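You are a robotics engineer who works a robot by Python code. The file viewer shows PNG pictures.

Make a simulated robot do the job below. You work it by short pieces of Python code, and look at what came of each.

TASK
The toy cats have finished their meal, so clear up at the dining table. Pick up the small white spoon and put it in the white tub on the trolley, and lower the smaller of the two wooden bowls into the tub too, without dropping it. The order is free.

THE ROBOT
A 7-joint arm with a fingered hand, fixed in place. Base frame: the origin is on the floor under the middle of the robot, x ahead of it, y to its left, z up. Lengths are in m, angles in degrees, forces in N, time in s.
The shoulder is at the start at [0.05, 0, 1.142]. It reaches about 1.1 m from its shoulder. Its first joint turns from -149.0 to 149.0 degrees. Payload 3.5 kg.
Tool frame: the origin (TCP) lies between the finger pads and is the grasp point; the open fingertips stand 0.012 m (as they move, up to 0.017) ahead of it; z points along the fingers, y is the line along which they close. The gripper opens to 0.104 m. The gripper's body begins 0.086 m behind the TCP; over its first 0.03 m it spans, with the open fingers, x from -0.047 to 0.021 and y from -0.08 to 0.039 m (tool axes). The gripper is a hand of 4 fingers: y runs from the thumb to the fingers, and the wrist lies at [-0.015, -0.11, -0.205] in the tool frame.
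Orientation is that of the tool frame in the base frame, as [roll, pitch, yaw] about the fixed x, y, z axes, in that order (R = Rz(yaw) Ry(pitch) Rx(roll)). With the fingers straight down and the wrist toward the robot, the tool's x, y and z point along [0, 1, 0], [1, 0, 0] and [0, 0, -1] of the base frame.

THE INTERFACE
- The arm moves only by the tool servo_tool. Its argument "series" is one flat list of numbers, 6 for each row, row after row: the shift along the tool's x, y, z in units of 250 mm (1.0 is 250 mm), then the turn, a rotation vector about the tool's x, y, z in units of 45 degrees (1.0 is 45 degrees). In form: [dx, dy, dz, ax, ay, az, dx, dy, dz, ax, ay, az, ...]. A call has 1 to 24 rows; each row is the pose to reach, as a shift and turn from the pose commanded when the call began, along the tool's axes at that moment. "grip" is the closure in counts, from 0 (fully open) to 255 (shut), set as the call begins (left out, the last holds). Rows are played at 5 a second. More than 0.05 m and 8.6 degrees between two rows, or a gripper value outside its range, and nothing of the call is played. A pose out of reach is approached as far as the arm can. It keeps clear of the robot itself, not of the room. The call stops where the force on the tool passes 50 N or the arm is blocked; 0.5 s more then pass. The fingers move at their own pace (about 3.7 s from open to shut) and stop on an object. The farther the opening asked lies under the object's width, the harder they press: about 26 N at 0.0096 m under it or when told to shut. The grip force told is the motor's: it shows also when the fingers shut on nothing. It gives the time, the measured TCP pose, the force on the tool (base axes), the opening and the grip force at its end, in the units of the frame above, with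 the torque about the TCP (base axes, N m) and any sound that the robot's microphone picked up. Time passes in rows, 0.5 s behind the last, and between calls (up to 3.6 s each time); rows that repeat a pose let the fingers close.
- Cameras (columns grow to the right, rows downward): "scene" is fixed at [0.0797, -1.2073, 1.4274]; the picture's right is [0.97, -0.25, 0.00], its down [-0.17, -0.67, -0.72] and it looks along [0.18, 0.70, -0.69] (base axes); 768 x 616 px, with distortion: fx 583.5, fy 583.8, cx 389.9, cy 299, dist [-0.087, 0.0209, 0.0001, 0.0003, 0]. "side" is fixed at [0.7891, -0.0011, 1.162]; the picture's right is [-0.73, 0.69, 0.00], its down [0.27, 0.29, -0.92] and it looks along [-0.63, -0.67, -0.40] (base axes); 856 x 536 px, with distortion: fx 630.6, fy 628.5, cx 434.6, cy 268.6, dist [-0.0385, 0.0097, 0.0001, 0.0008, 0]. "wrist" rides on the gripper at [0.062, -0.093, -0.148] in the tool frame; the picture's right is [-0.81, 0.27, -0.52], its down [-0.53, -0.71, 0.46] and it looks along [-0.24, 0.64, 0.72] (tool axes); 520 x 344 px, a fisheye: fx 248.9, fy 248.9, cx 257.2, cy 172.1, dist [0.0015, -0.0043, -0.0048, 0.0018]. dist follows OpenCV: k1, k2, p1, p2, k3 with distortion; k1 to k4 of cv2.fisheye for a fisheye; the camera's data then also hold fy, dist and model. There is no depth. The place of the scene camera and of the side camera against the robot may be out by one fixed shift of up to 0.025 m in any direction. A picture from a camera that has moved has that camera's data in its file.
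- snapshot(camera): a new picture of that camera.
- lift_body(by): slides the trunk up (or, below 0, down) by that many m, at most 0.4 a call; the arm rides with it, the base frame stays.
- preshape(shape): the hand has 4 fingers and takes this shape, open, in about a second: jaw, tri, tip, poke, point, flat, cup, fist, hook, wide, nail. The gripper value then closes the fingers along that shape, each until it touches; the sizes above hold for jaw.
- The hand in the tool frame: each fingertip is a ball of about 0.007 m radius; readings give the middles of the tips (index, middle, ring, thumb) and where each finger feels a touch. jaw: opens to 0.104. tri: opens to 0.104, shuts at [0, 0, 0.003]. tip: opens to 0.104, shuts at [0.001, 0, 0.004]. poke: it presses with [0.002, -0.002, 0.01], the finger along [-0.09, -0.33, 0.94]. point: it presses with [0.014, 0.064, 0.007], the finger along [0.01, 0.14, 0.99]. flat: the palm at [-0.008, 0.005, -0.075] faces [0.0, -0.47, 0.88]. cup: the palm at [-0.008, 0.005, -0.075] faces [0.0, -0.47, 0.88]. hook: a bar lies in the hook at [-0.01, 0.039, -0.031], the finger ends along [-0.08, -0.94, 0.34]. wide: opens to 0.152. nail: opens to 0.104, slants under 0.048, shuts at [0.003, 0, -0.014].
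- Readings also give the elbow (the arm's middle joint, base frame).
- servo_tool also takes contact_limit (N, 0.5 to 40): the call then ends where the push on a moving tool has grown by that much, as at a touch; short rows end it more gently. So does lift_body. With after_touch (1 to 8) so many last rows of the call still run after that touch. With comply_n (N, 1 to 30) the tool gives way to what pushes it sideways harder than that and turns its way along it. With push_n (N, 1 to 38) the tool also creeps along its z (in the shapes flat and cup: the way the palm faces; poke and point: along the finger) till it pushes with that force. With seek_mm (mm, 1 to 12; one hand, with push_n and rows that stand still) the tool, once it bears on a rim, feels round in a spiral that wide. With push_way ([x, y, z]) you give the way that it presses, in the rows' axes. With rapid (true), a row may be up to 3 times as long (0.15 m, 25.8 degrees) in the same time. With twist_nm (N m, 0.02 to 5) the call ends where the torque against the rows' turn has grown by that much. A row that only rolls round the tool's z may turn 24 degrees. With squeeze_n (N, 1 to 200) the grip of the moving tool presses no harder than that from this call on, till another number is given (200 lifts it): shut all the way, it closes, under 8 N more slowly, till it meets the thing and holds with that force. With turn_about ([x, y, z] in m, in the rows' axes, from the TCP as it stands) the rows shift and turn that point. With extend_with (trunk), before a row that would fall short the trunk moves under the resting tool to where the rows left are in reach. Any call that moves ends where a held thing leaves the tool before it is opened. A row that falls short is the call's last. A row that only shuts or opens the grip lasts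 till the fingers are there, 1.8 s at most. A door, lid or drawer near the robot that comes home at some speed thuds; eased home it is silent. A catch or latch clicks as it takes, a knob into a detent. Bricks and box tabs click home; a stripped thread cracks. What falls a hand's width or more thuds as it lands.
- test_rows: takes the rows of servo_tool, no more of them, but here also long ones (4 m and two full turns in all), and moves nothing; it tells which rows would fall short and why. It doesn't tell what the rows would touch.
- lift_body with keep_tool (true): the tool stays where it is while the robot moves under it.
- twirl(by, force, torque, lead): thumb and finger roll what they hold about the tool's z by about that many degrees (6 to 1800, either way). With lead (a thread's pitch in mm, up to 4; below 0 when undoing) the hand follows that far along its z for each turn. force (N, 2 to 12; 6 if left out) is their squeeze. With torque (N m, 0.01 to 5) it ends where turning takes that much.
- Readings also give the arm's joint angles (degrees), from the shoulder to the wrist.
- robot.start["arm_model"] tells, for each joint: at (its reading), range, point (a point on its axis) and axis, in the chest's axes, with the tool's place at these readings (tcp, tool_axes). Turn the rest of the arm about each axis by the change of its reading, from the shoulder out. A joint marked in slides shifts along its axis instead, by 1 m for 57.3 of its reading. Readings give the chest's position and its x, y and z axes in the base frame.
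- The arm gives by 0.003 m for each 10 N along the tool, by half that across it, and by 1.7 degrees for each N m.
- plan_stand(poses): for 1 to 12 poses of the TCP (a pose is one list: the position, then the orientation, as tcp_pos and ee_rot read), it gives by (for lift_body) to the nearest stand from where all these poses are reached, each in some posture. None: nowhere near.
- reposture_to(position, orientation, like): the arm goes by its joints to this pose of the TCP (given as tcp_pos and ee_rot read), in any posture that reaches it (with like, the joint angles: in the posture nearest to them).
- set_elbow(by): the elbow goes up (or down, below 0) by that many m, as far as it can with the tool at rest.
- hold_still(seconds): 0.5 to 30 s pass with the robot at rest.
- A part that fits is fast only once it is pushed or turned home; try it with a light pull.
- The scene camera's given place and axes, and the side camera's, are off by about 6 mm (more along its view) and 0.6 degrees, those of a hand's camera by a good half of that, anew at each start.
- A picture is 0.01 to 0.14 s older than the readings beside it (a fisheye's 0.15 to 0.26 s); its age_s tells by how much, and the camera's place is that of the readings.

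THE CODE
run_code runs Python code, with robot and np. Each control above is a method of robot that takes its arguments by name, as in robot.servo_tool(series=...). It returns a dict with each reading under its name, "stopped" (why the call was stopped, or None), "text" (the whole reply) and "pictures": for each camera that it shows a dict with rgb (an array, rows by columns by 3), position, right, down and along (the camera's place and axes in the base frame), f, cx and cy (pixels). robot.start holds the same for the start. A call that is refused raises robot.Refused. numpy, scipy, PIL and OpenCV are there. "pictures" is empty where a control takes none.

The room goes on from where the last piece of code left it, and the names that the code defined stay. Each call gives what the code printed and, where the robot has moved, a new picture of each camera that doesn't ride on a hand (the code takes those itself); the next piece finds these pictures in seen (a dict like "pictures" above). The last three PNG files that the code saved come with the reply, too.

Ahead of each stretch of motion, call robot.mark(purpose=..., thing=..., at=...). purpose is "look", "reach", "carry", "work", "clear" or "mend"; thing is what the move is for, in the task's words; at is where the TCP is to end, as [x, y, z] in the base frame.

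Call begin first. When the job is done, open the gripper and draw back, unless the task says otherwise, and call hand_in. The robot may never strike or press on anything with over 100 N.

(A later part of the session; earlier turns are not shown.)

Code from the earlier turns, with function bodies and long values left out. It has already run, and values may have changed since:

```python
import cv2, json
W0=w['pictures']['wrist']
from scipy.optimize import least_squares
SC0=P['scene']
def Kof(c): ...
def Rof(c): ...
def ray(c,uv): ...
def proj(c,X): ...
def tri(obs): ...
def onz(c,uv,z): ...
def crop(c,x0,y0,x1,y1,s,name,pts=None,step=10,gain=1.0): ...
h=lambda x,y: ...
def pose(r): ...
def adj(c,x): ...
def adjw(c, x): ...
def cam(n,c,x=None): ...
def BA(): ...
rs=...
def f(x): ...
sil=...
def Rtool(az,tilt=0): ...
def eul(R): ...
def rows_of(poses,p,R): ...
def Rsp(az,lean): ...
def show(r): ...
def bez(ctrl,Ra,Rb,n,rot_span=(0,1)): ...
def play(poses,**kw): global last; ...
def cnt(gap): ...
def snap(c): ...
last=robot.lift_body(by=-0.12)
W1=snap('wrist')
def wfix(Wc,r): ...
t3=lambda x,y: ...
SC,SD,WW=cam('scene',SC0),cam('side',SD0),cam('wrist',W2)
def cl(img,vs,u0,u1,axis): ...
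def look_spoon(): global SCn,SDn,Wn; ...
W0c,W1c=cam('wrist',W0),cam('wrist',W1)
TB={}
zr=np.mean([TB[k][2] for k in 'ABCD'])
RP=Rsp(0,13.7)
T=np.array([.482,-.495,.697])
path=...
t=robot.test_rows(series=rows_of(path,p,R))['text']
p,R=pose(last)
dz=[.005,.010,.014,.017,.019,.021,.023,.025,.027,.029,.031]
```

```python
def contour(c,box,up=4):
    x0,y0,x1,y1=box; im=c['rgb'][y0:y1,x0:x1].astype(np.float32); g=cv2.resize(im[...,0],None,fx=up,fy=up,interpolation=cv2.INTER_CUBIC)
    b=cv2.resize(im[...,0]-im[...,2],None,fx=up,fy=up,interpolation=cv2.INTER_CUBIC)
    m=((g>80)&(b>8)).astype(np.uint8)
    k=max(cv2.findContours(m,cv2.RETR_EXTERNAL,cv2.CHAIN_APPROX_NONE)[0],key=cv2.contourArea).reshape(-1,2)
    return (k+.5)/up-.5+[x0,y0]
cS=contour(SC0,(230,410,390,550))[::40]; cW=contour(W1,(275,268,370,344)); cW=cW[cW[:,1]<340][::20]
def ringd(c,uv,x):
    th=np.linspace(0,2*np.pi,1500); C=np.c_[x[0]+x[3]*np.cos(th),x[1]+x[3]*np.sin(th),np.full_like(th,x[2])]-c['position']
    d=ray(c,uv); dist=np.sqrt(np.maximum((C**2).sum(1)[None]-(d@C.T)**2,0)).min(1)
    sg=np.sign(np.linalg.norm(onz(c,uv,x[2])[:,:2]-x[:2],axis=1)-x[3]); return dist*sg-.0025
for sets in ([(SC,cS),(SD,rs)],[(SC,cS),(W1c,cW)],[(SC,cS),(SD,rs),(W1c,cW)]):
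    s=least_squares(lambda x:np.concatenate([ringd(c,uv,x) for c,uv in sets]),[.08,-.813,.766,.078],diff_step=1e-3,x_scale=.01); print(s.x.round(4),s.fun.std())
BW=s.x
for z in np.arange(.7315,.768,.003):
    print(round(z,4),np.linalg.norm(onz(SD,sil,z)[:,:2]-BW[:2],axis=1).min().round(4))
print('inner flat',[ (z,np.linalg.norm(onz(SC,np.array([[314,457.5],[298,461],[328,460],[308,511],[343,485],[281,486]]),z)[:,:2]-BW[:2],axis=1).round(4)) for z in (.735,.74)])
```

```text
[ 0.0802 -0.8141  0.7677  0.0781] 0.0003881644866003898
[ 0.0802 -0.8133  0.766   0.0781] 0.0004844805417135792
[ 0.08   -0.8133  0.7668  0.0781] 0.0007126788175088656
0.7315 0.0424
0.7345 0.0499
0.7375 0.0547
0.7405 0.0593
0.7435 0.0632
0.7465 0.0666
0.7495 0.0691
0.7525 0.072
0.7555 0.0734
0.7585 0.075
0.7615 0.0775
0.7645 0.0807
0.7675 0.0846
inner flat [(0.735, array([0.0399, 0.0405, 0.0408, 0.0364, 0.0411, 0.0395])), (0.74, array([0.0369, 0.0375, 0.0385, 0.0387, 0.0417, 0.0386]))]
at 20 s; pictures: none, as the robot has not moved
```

```python
p,R=pose(last); U=np.array([.468,-.508,.79])
robot.mark(purpose='clear',thing='small white spoon',at=[float(v) for v in U])
play([(p,R)]*2+bez([p,p+[0,0,.07],U],R,R,8),grip=cnt(.024))
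Wn=wfix(snap('wrist'),last); crop(Wn,0,0,520,344,2,'a.png',step=20);
```

```text
time: 24.1
tcp_pos: [0.4676, -0.5073, 0.7891]
ee_rot: [-179.9, 13.9, 89.9]
contact_force: [0.2, -0.5, -0.1]
ft_torque: [0.0, -0.02, 0.03]
finger_gap: 0.0235
gripper_force: 0.0
shape: tri
fingertips: [[0.009, 0.0194, 0.0044], [-0.0086, 0.02, 0.0039], [-0.0251, -0.0073, -0.0545], [0.0003, -0.0195, 0.0027]]
joint angles: [56.7, 87.1, 4.7, 4.7, 27.8, -58.0, -70.1]
elbow: [0.3045, -0.3877, 0.9987]
joints allow a turn about the tool's z of: [210.0, -120.0]
trunk travel left (down, up): [-0.507, 0.203]
chest position: [-0.0013, 0.0002, 1.021]
chest axes: [[1.0, 0.0, 0.0007], [0.0, 1.0, 0.0003], [-0.0007, -0.0003, 1.0]]
at 24 s; pictures: scene, side, a.png
```

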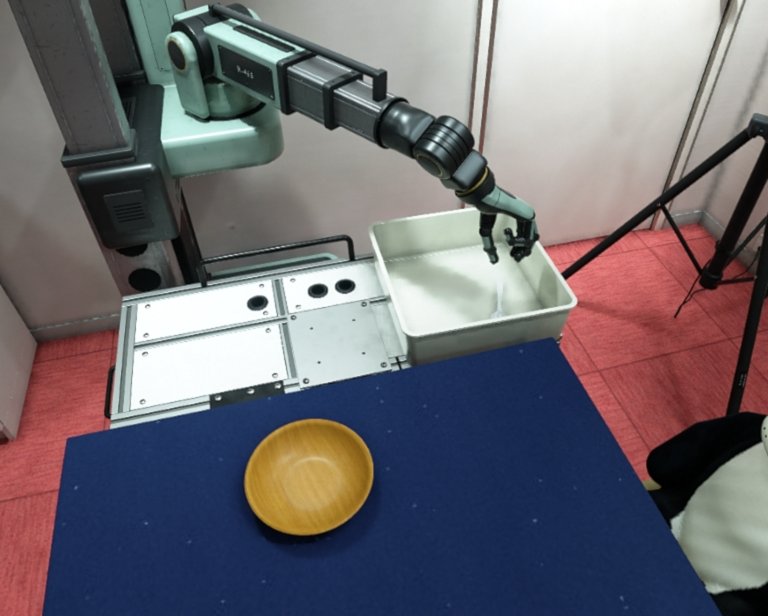

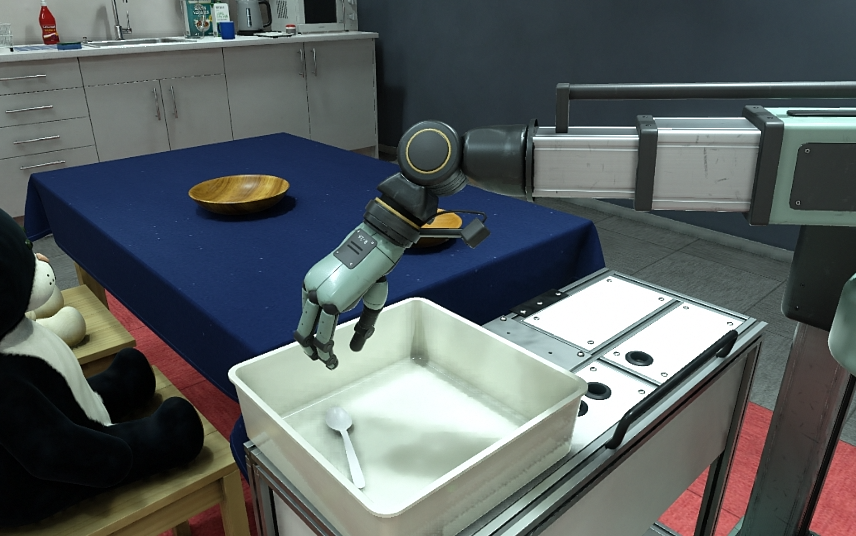

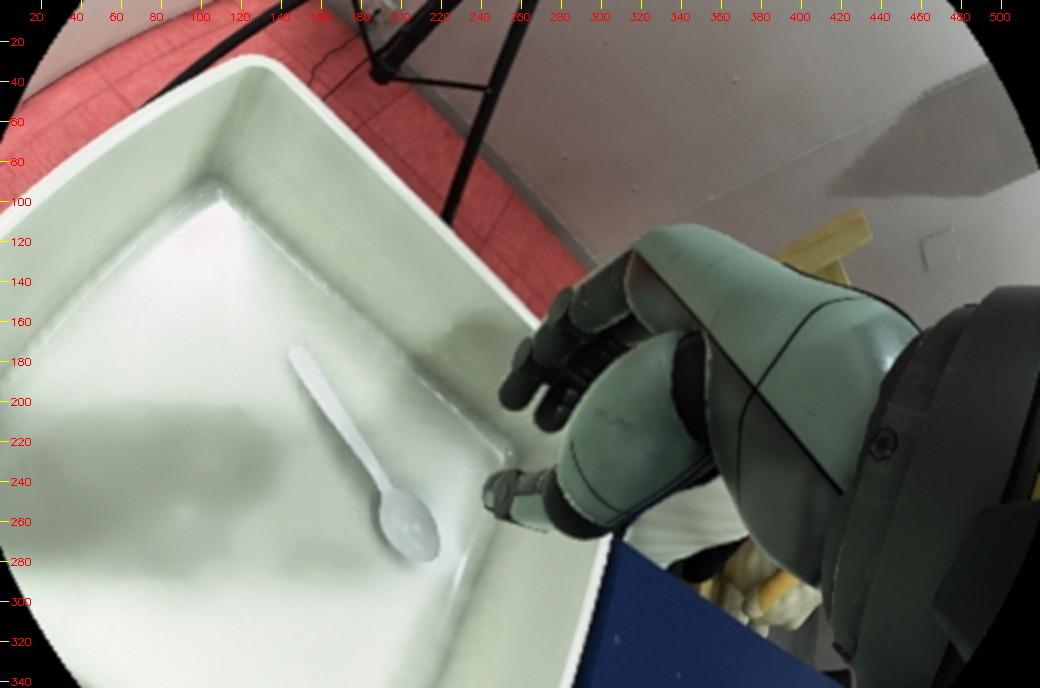

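```python
W5=Wn; SD5=snap('side'); SC5=snap('scene')
SPN=[tri([(cam('wrist',W5),h(294,349)),(SD,np.array([361,488.]))])[0],tri([(cam('wrist',W5),h(409,524)),(SD,np.array([338,418.5]))])[0]]
print(SPN)
AZ=10;RB=Rtool(AZ,40);o=np.array([np.cos(np.radians(AZ)),np.sin(np.radians(AZ)),0])
GB=np.r_[BW[:2],0.7572]+o*.0712; HB=GB-RB[:,2]*.042
p,R=pose(last)
path=bez([p,p+[-.06,-.07,.04],HB-RB[:,2]*.07+[0,.03,0],HB],R,RB,18,rot_span=(0,.9))
print(np.array([q for q,Q in path]).round(3))
t=robot.test_rows(series=rows_of(path+[(GB,RB)],p,R))['text'];print(t)
assert 'every row' in t
robot.mark(purpose='reach',thing='smaller wooden bowl',at=[float(v) for v in GB])
play(path)
def look_bowl(B=None):
    global Wn,SCn,SDn
    Wn=wfix(snap('wrist'),last); SCn=snap('scene'); SDn=snap('side')
    p,R=pose(last); X=p+np.array(last['fingertips'])@R.T
    if B is not None:
        th=np.linspace(0,2*np.pi,40); X=np.vstack([X,np.c_[B[0]+B[3]*np.cos(th),B[1]+B[3]*np.sin(th),np.full_like(th,B[2])]])
    crop(Wn,60,120,400,344,4,'a.png',proj(cam('wrist',Wn),X),gain=1.2,step=20)
    for c,cc,nm in ((SCn,SC,'b.png'),(SDn,SD,'c.png')):
        u,v=proj(cc,p).astype(int); crop(c,max(u-130,0),max(v-90,0),u+130,v+90,5,nm,proj(cc,X),gain=1.2)
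look_bowl(BW)
```

```text
[array([ 0.50532986, -0.43353235,  0.65910069]), array([ 0.45716718, -0.54244186,  0.66667428])]
[[ 0.466 -0.51   0.79 ]
 [ 0.46  -0.516  0.794]
 [ 0.45  -0.527  0.799]
 [ 0.436 -0.542  0.804]
 [ 0.419 -0.56   0.81 ]
 [ 0.398 -0.582  0.815]
 [ 0.375 -0.605  0.819]
 [ 0.35  -0.63   0.822]
 [ 0.324 -0.656  0.824]
 [ 0.298 -0.681  0.825]
 [ 0.273 -0.706  0.823]
 [ 0.249 -0.729  0.821]
 [ 0.228 -0.75   0.816]
 [ 0.209 -0.767  0.811]
 [ 0.195 -0.78   0.804]
 [ 0.184 -0.79   0.797]
 [ 0.179 -0.795  0.791]
 [ 0.177 -0.796  0.789]]
every row is in reach
fingertips at the last pose, as now bent (base frame): [[0.16, -0.79, 0.742], [0.163, -0.807, 0.742], [0.184, -0.82, 0.804], [0.133, -0.804, 0.768]]
time: 28.5
tcp_pos: [0.1765, -0.7968, 0.7883]
ee_rot: [-140.0, 0.0, 99.9]
contact_force: [-0.2, -0.3, -1.1]
ft_torque: [-0.02, -0.02, -0.03]
finger_gap: 0.0235
gripper_force: 0.0
shape: tri
fingertips: [[0.009, 0.0194, 0.0044], [-0.0086, 0.02, 0.0039], [-0.0251, -0.0073, -0.0545], [0.0003, -0.0195, 0.0027]]
joint angles: [77.6, 89.7, 12.1, 12.1, -3.1, -89.8, -87.5]
elbow: [0.2046, -0.706, 1.0196]
joints allow a turn about the tool's z of: [200.0, -20.0]
trunk travel left (down, up): [-0.507, 0.203]
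chest position: [-0.0015, -0.0003, 1.021]
chest axes: [[1.0, 0.0, 0.0009], [0.0, 1.0, 0.0008], [-0.0009, -0.0008, 1.0]]
at 29 s; pictures: scene, side, a.png, b.png, c.png
```

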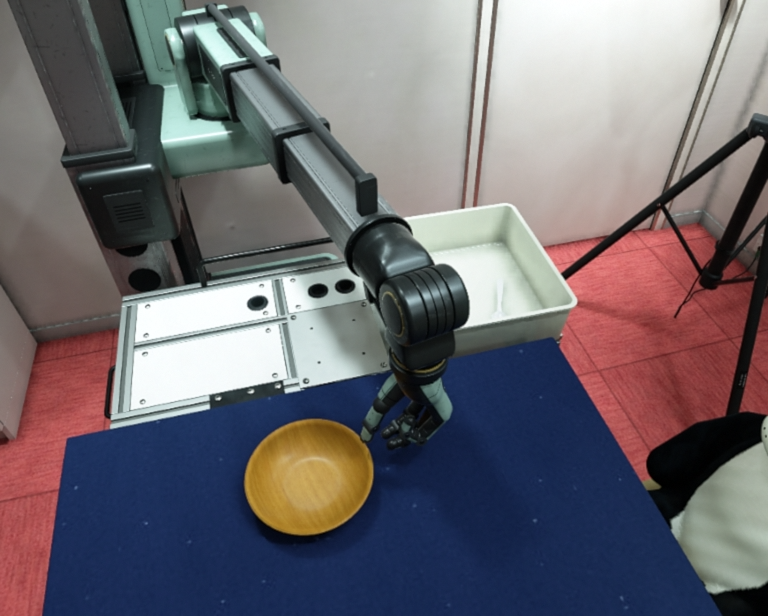

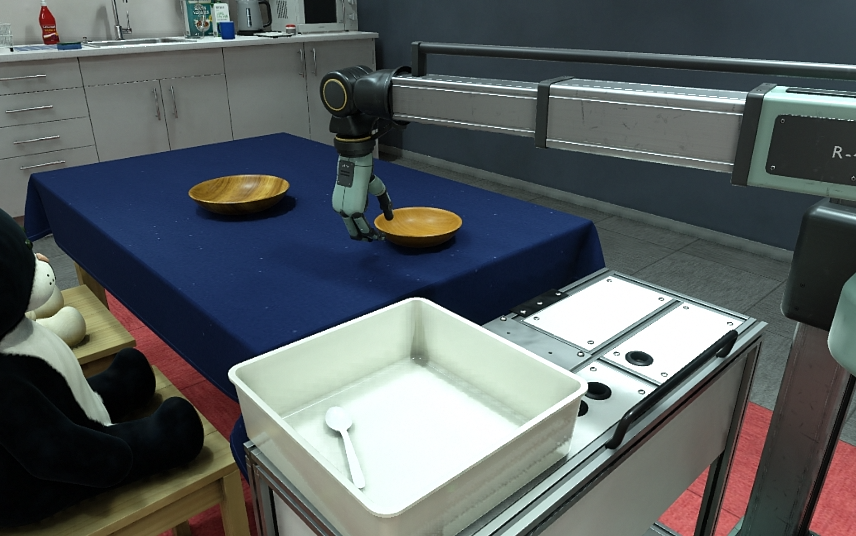

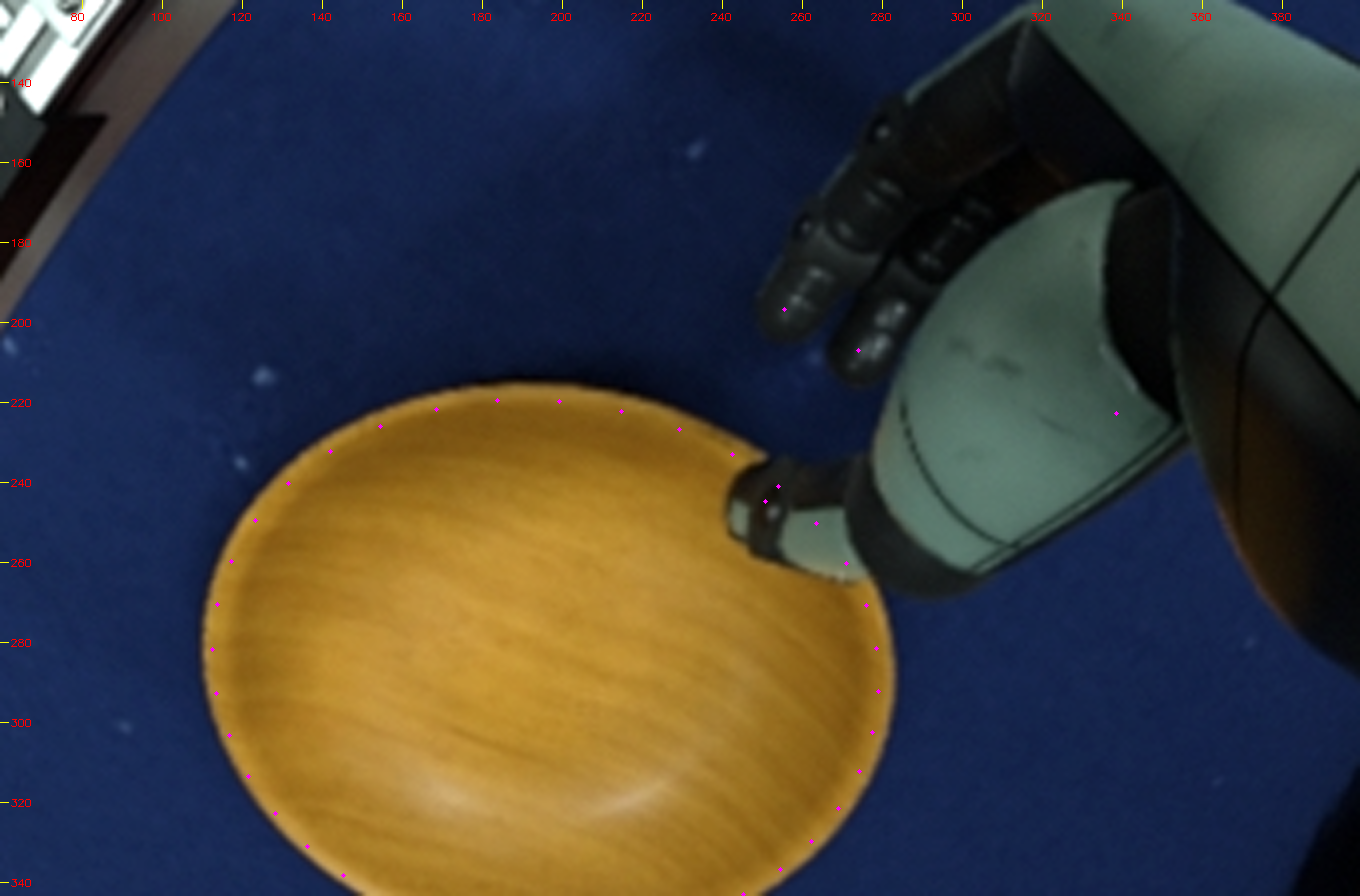

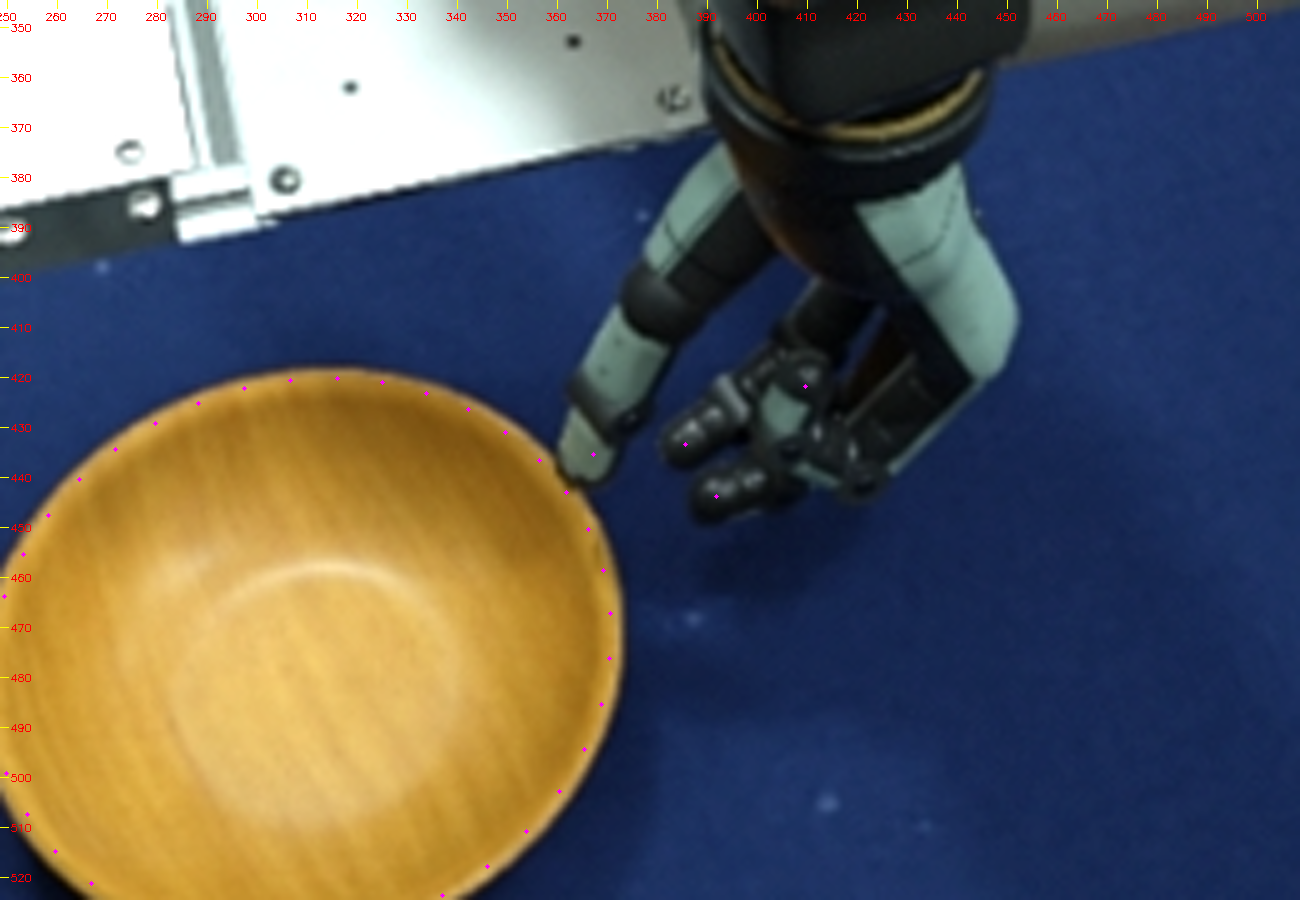

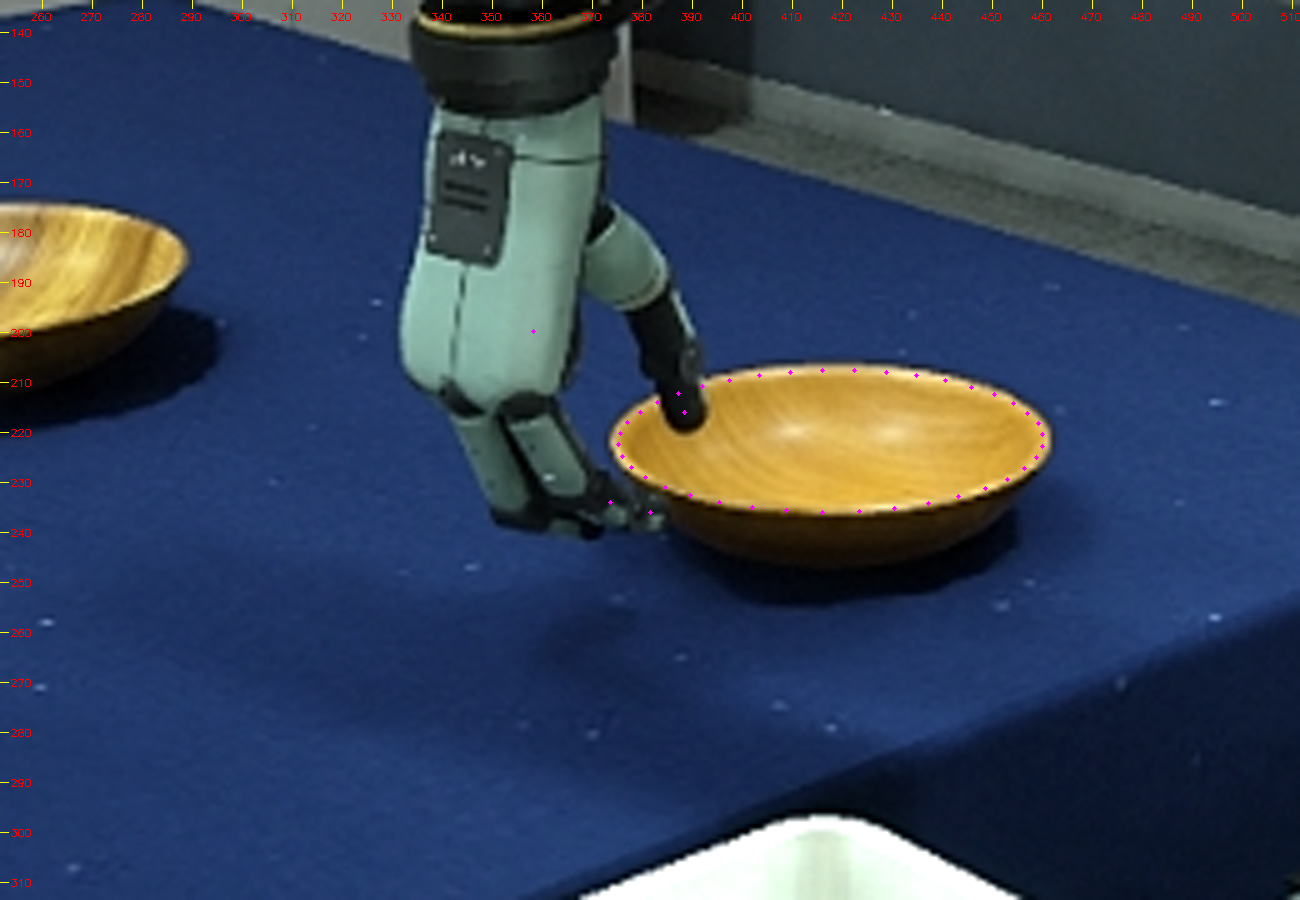

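```python
p,R=pose(last); GB2=GB+[.001,0,.0003]
robot.mark(purpose='reach',thing='smaller wooden bowl',at=[float(v) for v in GB2])
play(bez([p,GB2],R,RB,7),contact_limit=3)
look_bowl(BW)
```

```text
time: 30.8
tcp_pos: [0.1528, -0.7995, 0.7597]
ee_rot: [-140.0, 0.0, 99.9]
contact_force: [-0.6, -0.2, 0.3]
ft_torque: [-0.03, -0.01, -0.03]
finger_gap: 0.0235
gripper_force: 0.0
shape: tri
fingertips: [[0.009, 0.0194, 0.0044], [-0.0086, 0.02, 0.0039], [-0.0251, -0.0073, -0.0545], [0.0003, -0.0195, 0.0027]]
joint angles: [79.3, 87.7, 12.1, 12.0, -3.1, -87.7, -89.1]
elbow: [0.1822, -0.7064, 0.9916]
joints allow a turn about the tool's z of: [200.0, -20.0]
trunk travel left (down, up): [-0.507, 0.203]
chest position: [-0.0017, -0.0002, 1.0214]
chest axes: [[1.0, 0.0, 0.0009], [0.0, 1.0, 0.0008], [-0.0009, -0.0008, 1.0]]
at 31 s; pictures: scene, side, a.png, b.png, c.png
```

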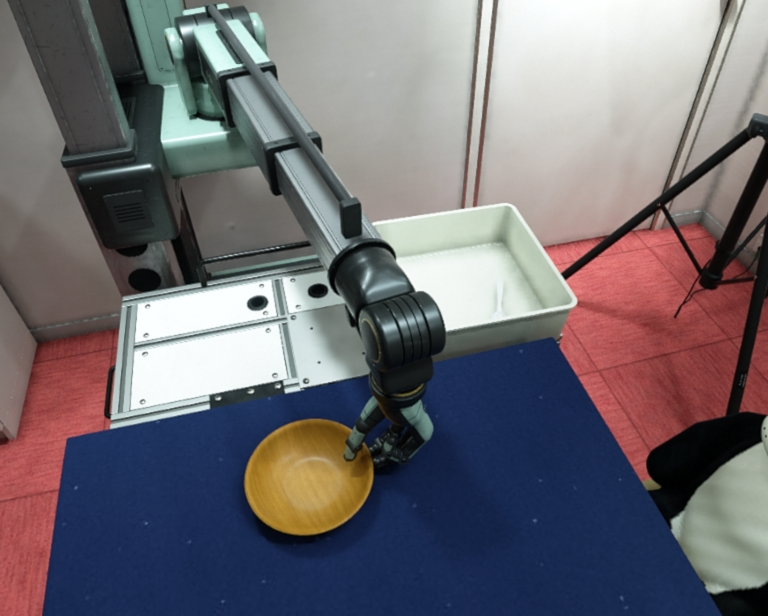

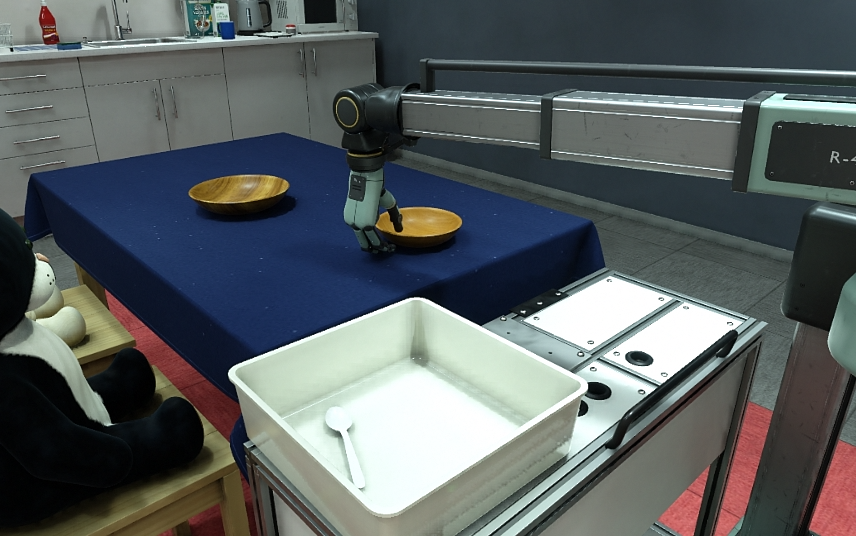

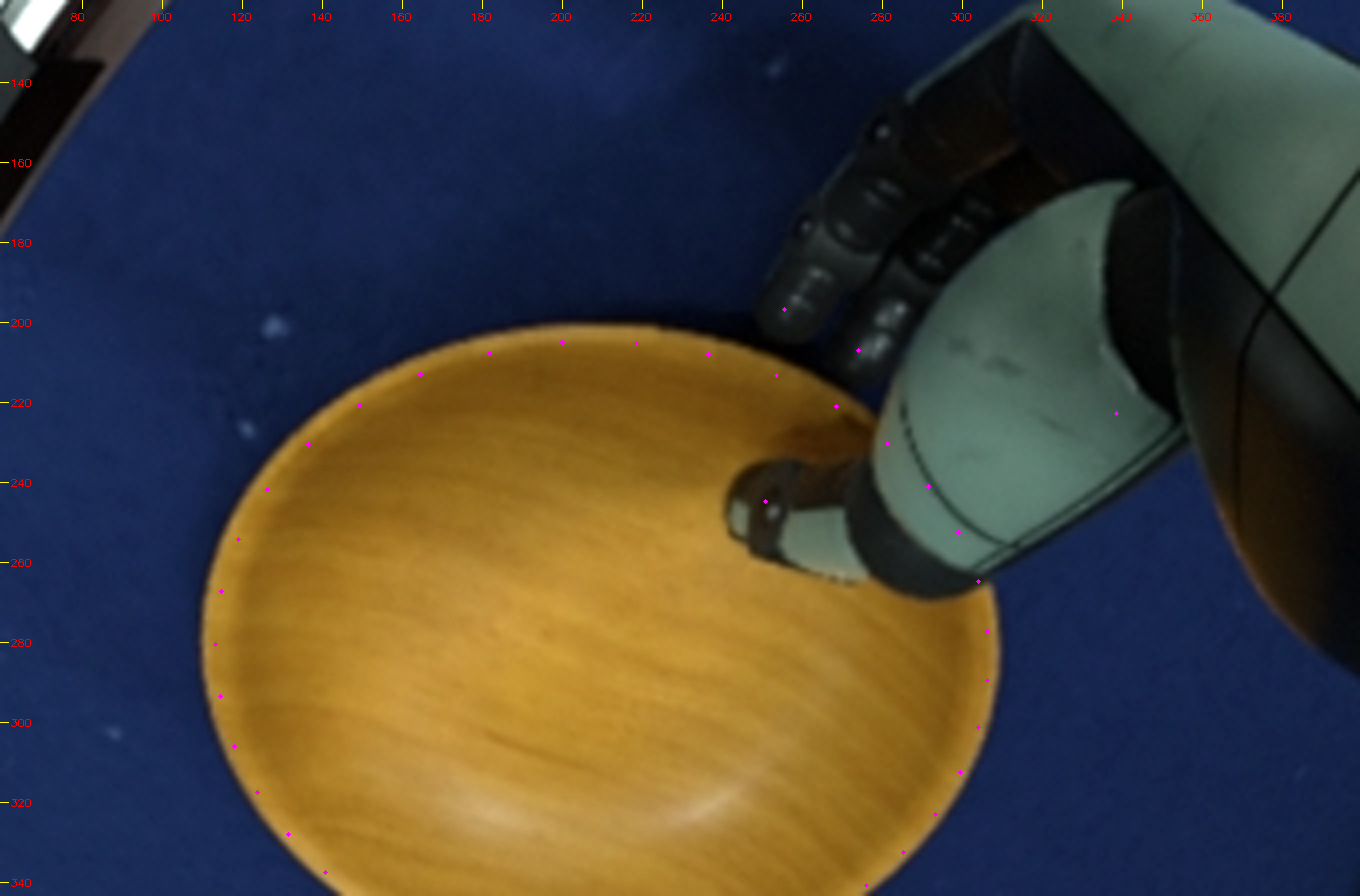

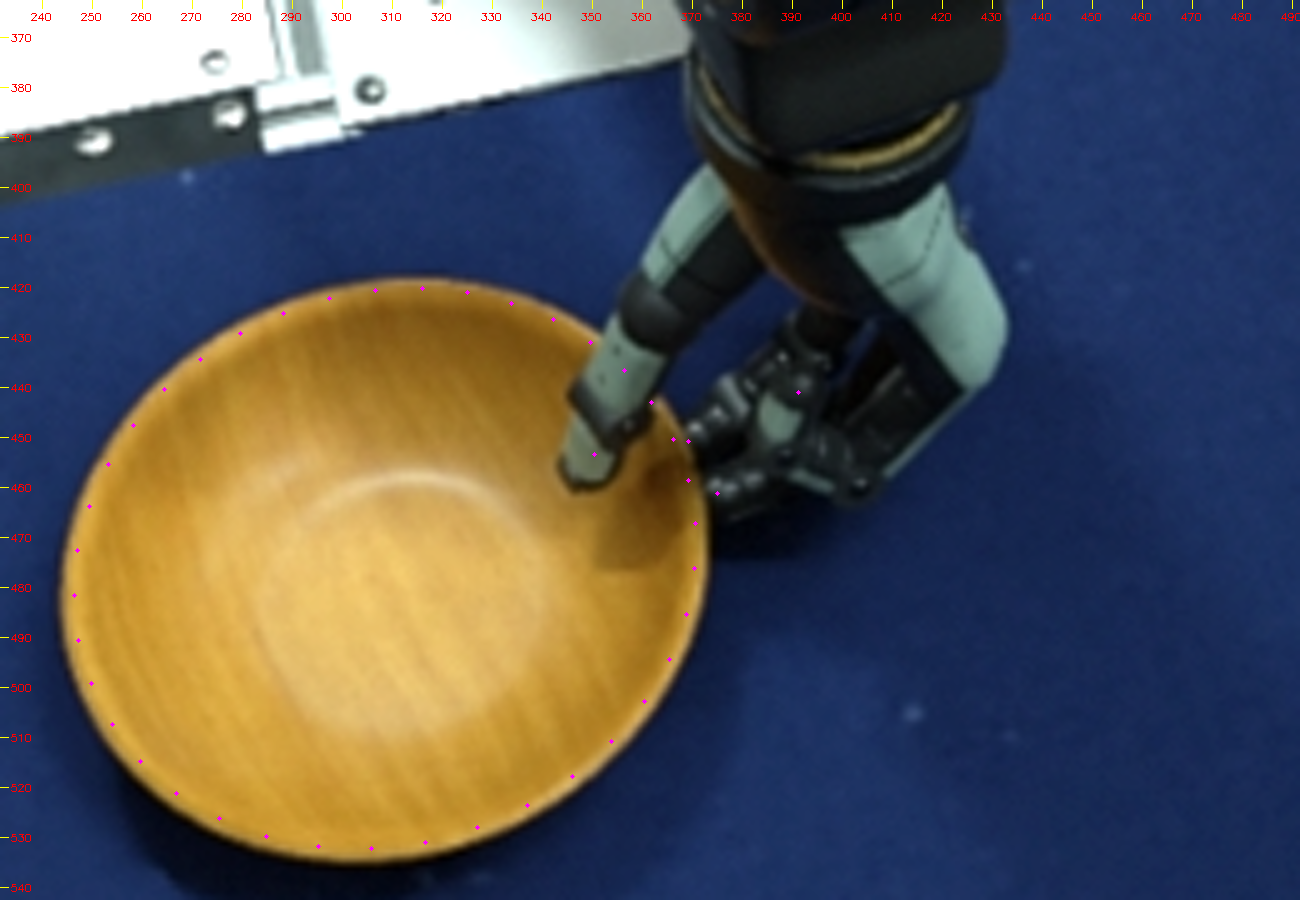

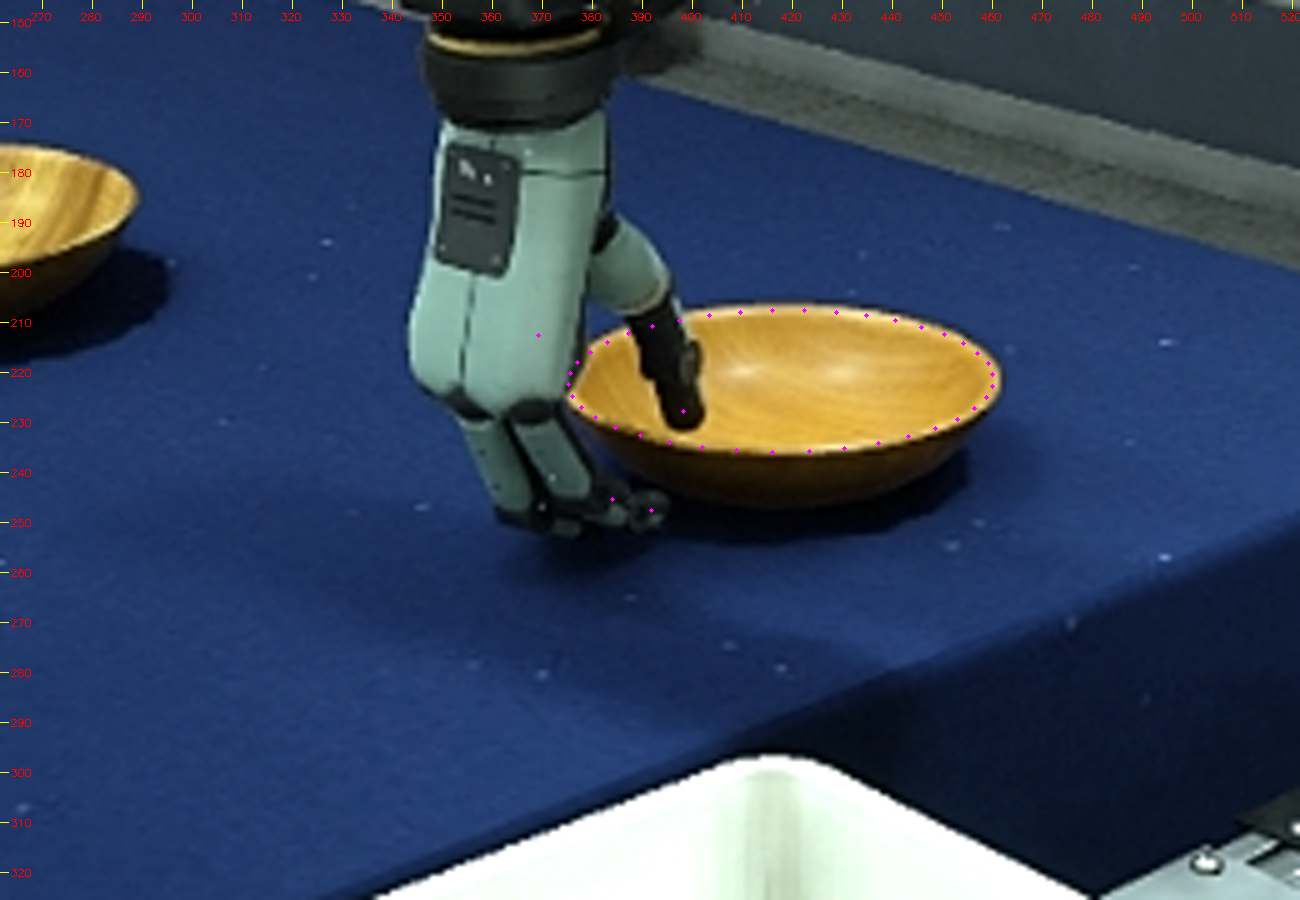

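```python
W6=Wn
p,R=pose(last); g=p+R@np.array([-.0005,0,.0035])
robot.mark(purpose='reach',thing='smaller wooden bowl',at=[float(v) for v in g])
play([(g,R)]*6,grip=255,squeeze_n=200)
look_bowl(BW)
```

```text
time: 32.7
tcp_pos: [0.1496, -0.8008, 0.7571]
ee_rot: [-140.0, 0.1, 99.9]
contact_force: [-0.5, -1.0, 0.1]
mean force: [-0.24, 0.0, -0.02]
ft_torque: [0.0, -0.04, -0.01]
finger_gap: 0.0
gripper_force: 26.2
shape: tri
fingertips: [[0.0141, 0.0058, 0.0028], [-0.0124, 0.0064, 0.0029], [-0.025, -0.007, -0.0615], [0.0013, -0.0071, 0.0035]]
touch: [[0.0126, 0.0004, 0.0039], [-0.0105, 0.0033, 0.0024], -, [0.0019, -0.0022, 0.0018]]
joint angles: [79.5, 87.5, 12.1, 12.0, -3.0, -87.5, -89.3]
elbow: [0.1841, -0.7054, 0.9904]
joints allow a turn about the tool's z of: [200.0, -20.0]
trunk travel left (down, up): [-0.507, 0.203]
chest position: [-0.0017, -0.0002, 1.0214]
chest axes: [[1.0, 0.0, 0.0009], [0.0, 1.0, 0.0009], [-0.0009, -0.0009, 1.0]]
at 33 s; pictures: scene, side, a.png, b.png, c.png
```

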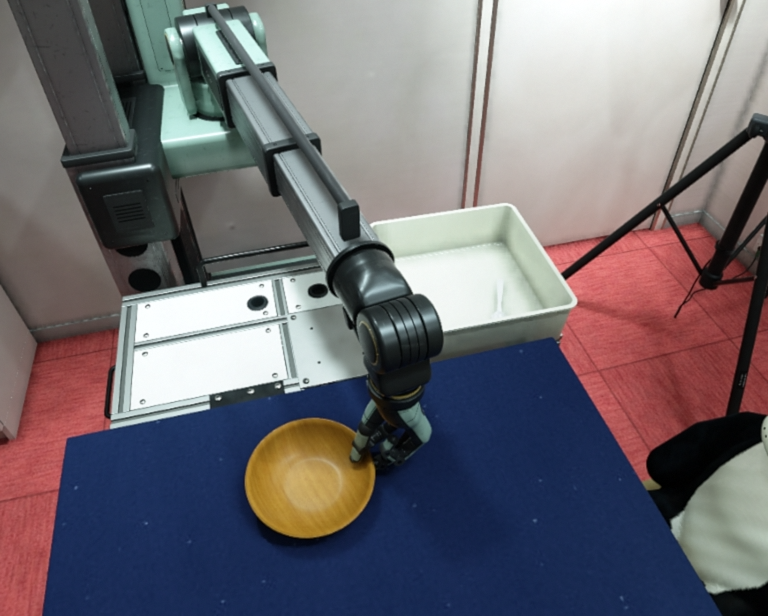

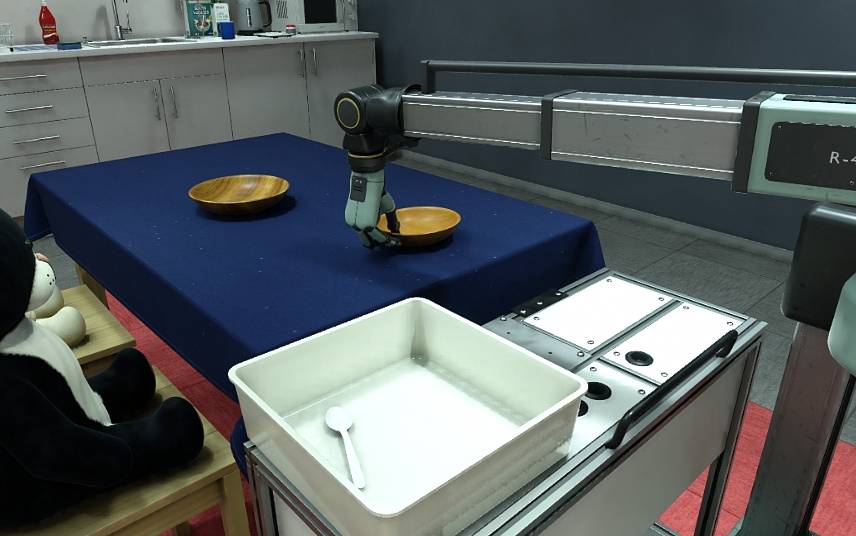

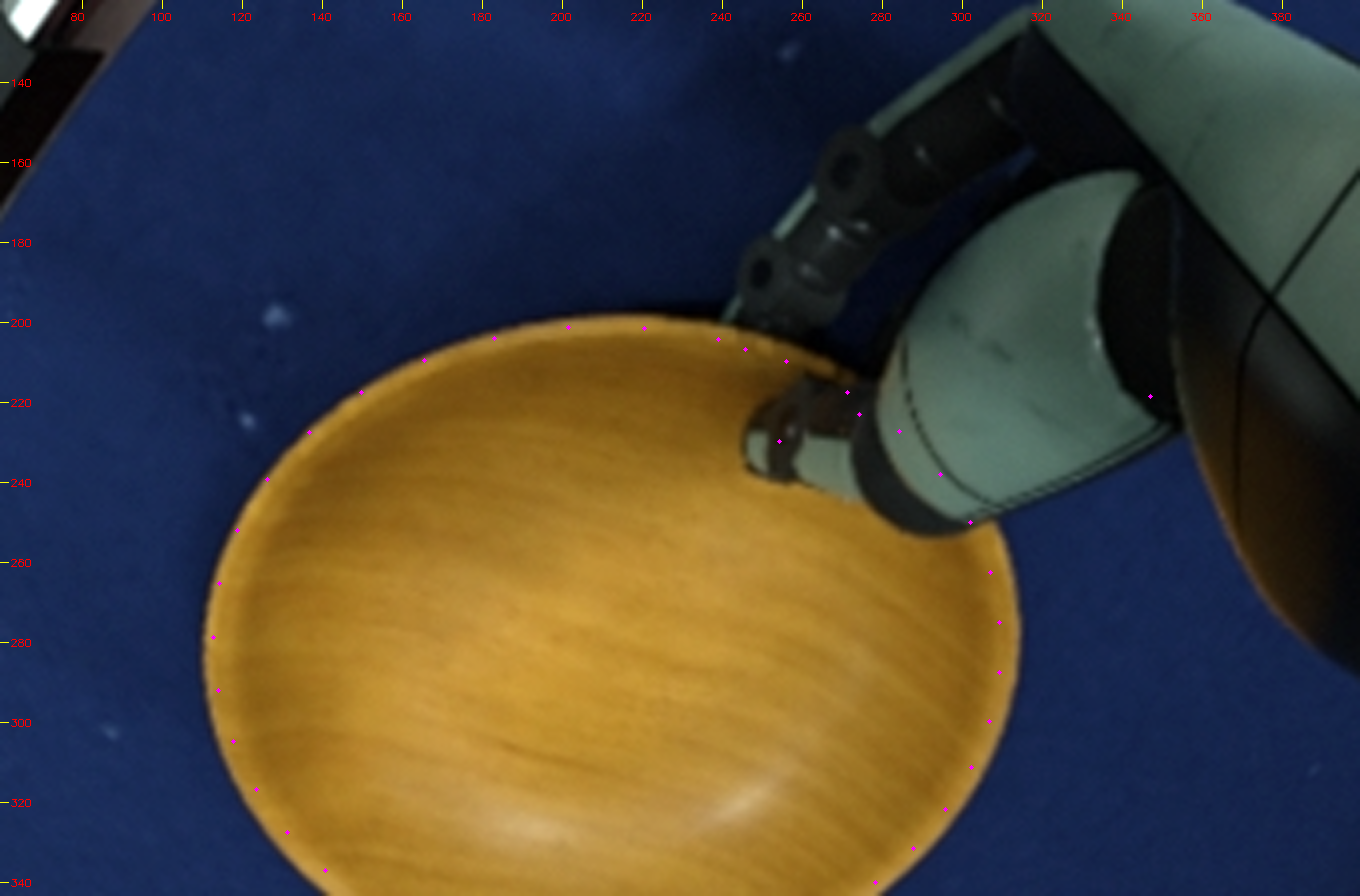

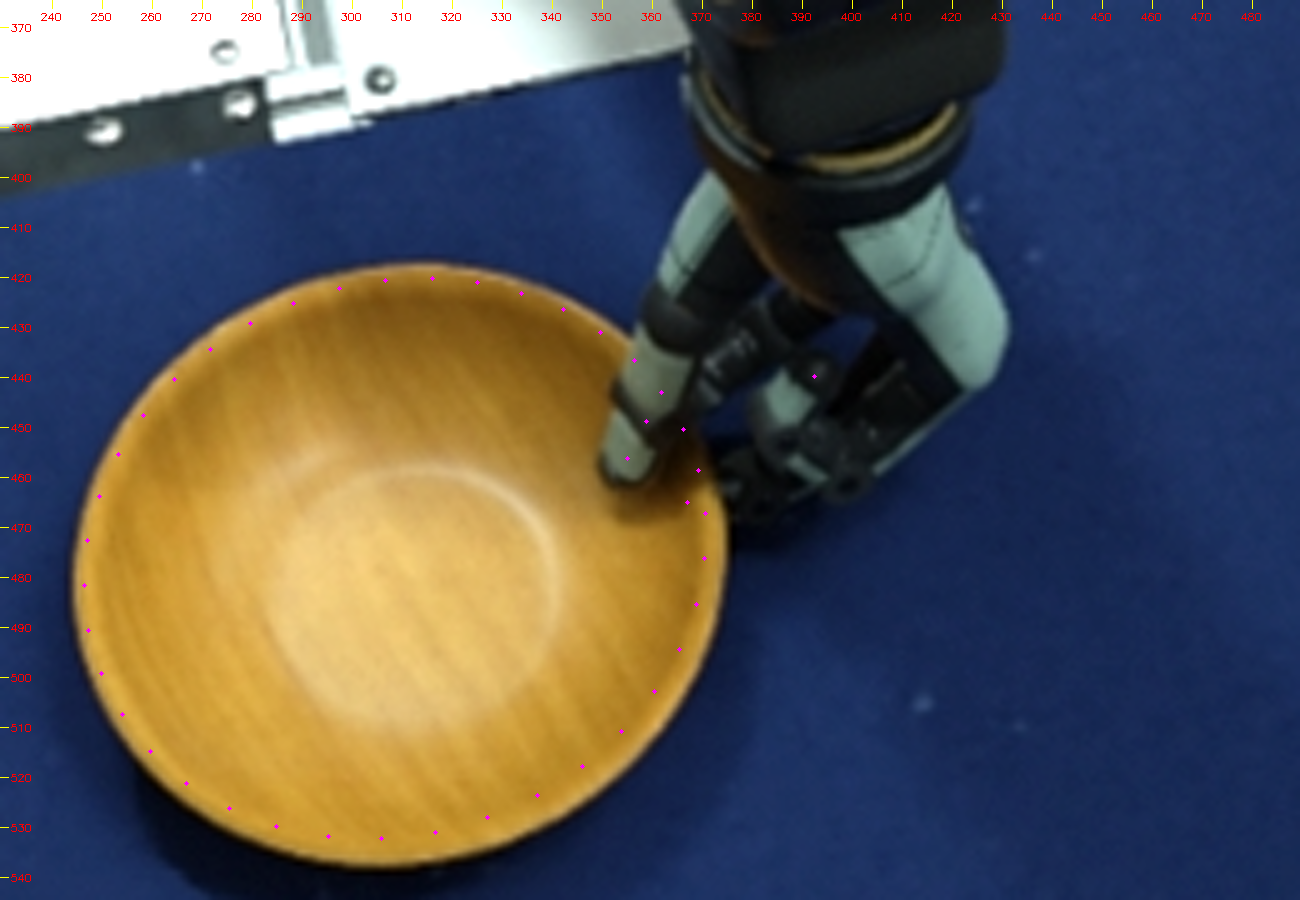

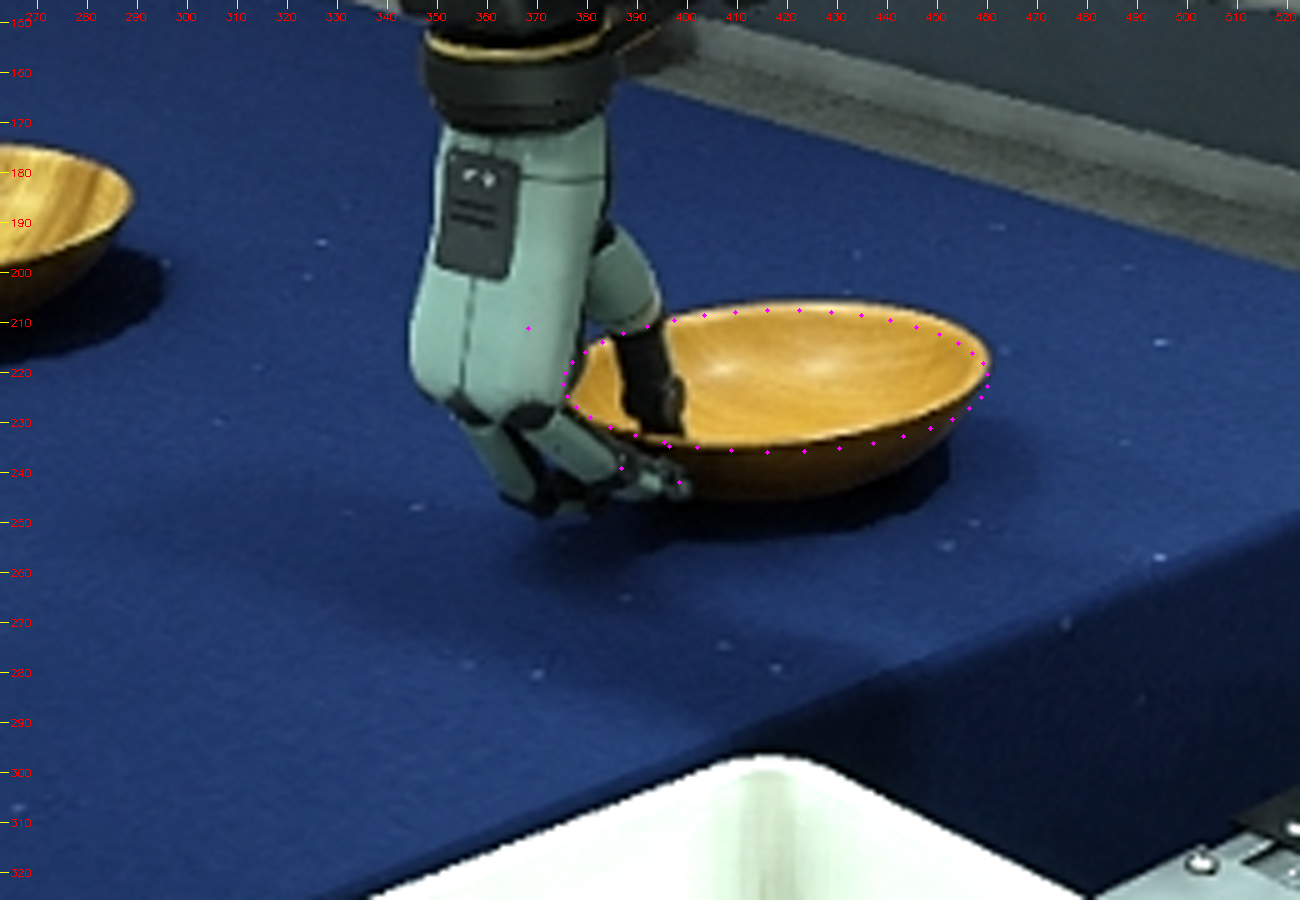

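```python
W7=Wn; r7=last
p,R=pose(last)
robot.mark(purpose='carry',thing='smaller wooden bowl',at=[.436,-.42,.686])
play(bez([p,p+[0,0,.02],p+[.003,.004,.03]],R,R,6))
look_bowl(BW+[.003,.004,.03,0])
```

```text
time: 34.6
tcp_pos: [0.1522, -0.7973, 0.7847]
ee_rot: [-140.0, 0.1, 100.0]
contact_force: [-0.1, -0.8, -1.5]
ft_torque: [0.04, -0.05, 0.01]
finger_gap: 0.0
gripper_force: 25.9
shape: tri
fingertips: [[0.0089, 0.0051, 0.0023], [-0.0051, 0.008, 0.0035], [-0.0254, -0.0039, -0.0652], [-0.0034, -0.0056, 0.0031]]
touch: [[0.0086, 0.0002, 0.0044], [-0.004, 0.0041, 0.0043], -, [-0.002, -0.0026, 0.0012]]
joint angles: [79.2, 89.5, 12.0, 11.9, -3.0, -89.5, -89.2]
elbow: [0.1826, -0.7037, 1.0183]
joints allow a turn about the tool's z of: [200.0, -30.0]
trunk travel left (down, up): [-0.507, 0.203]
chest position: [-0.0017, -0.0002, 1.0214]
chest axes: [[1.0, 0.0, 0.0009], [0.0, 1.0, 0.0009], [-0.0009, -0.0009, 1.0]]
at 35 s; pictures: scene, side, a.png, b.png, c.png
```

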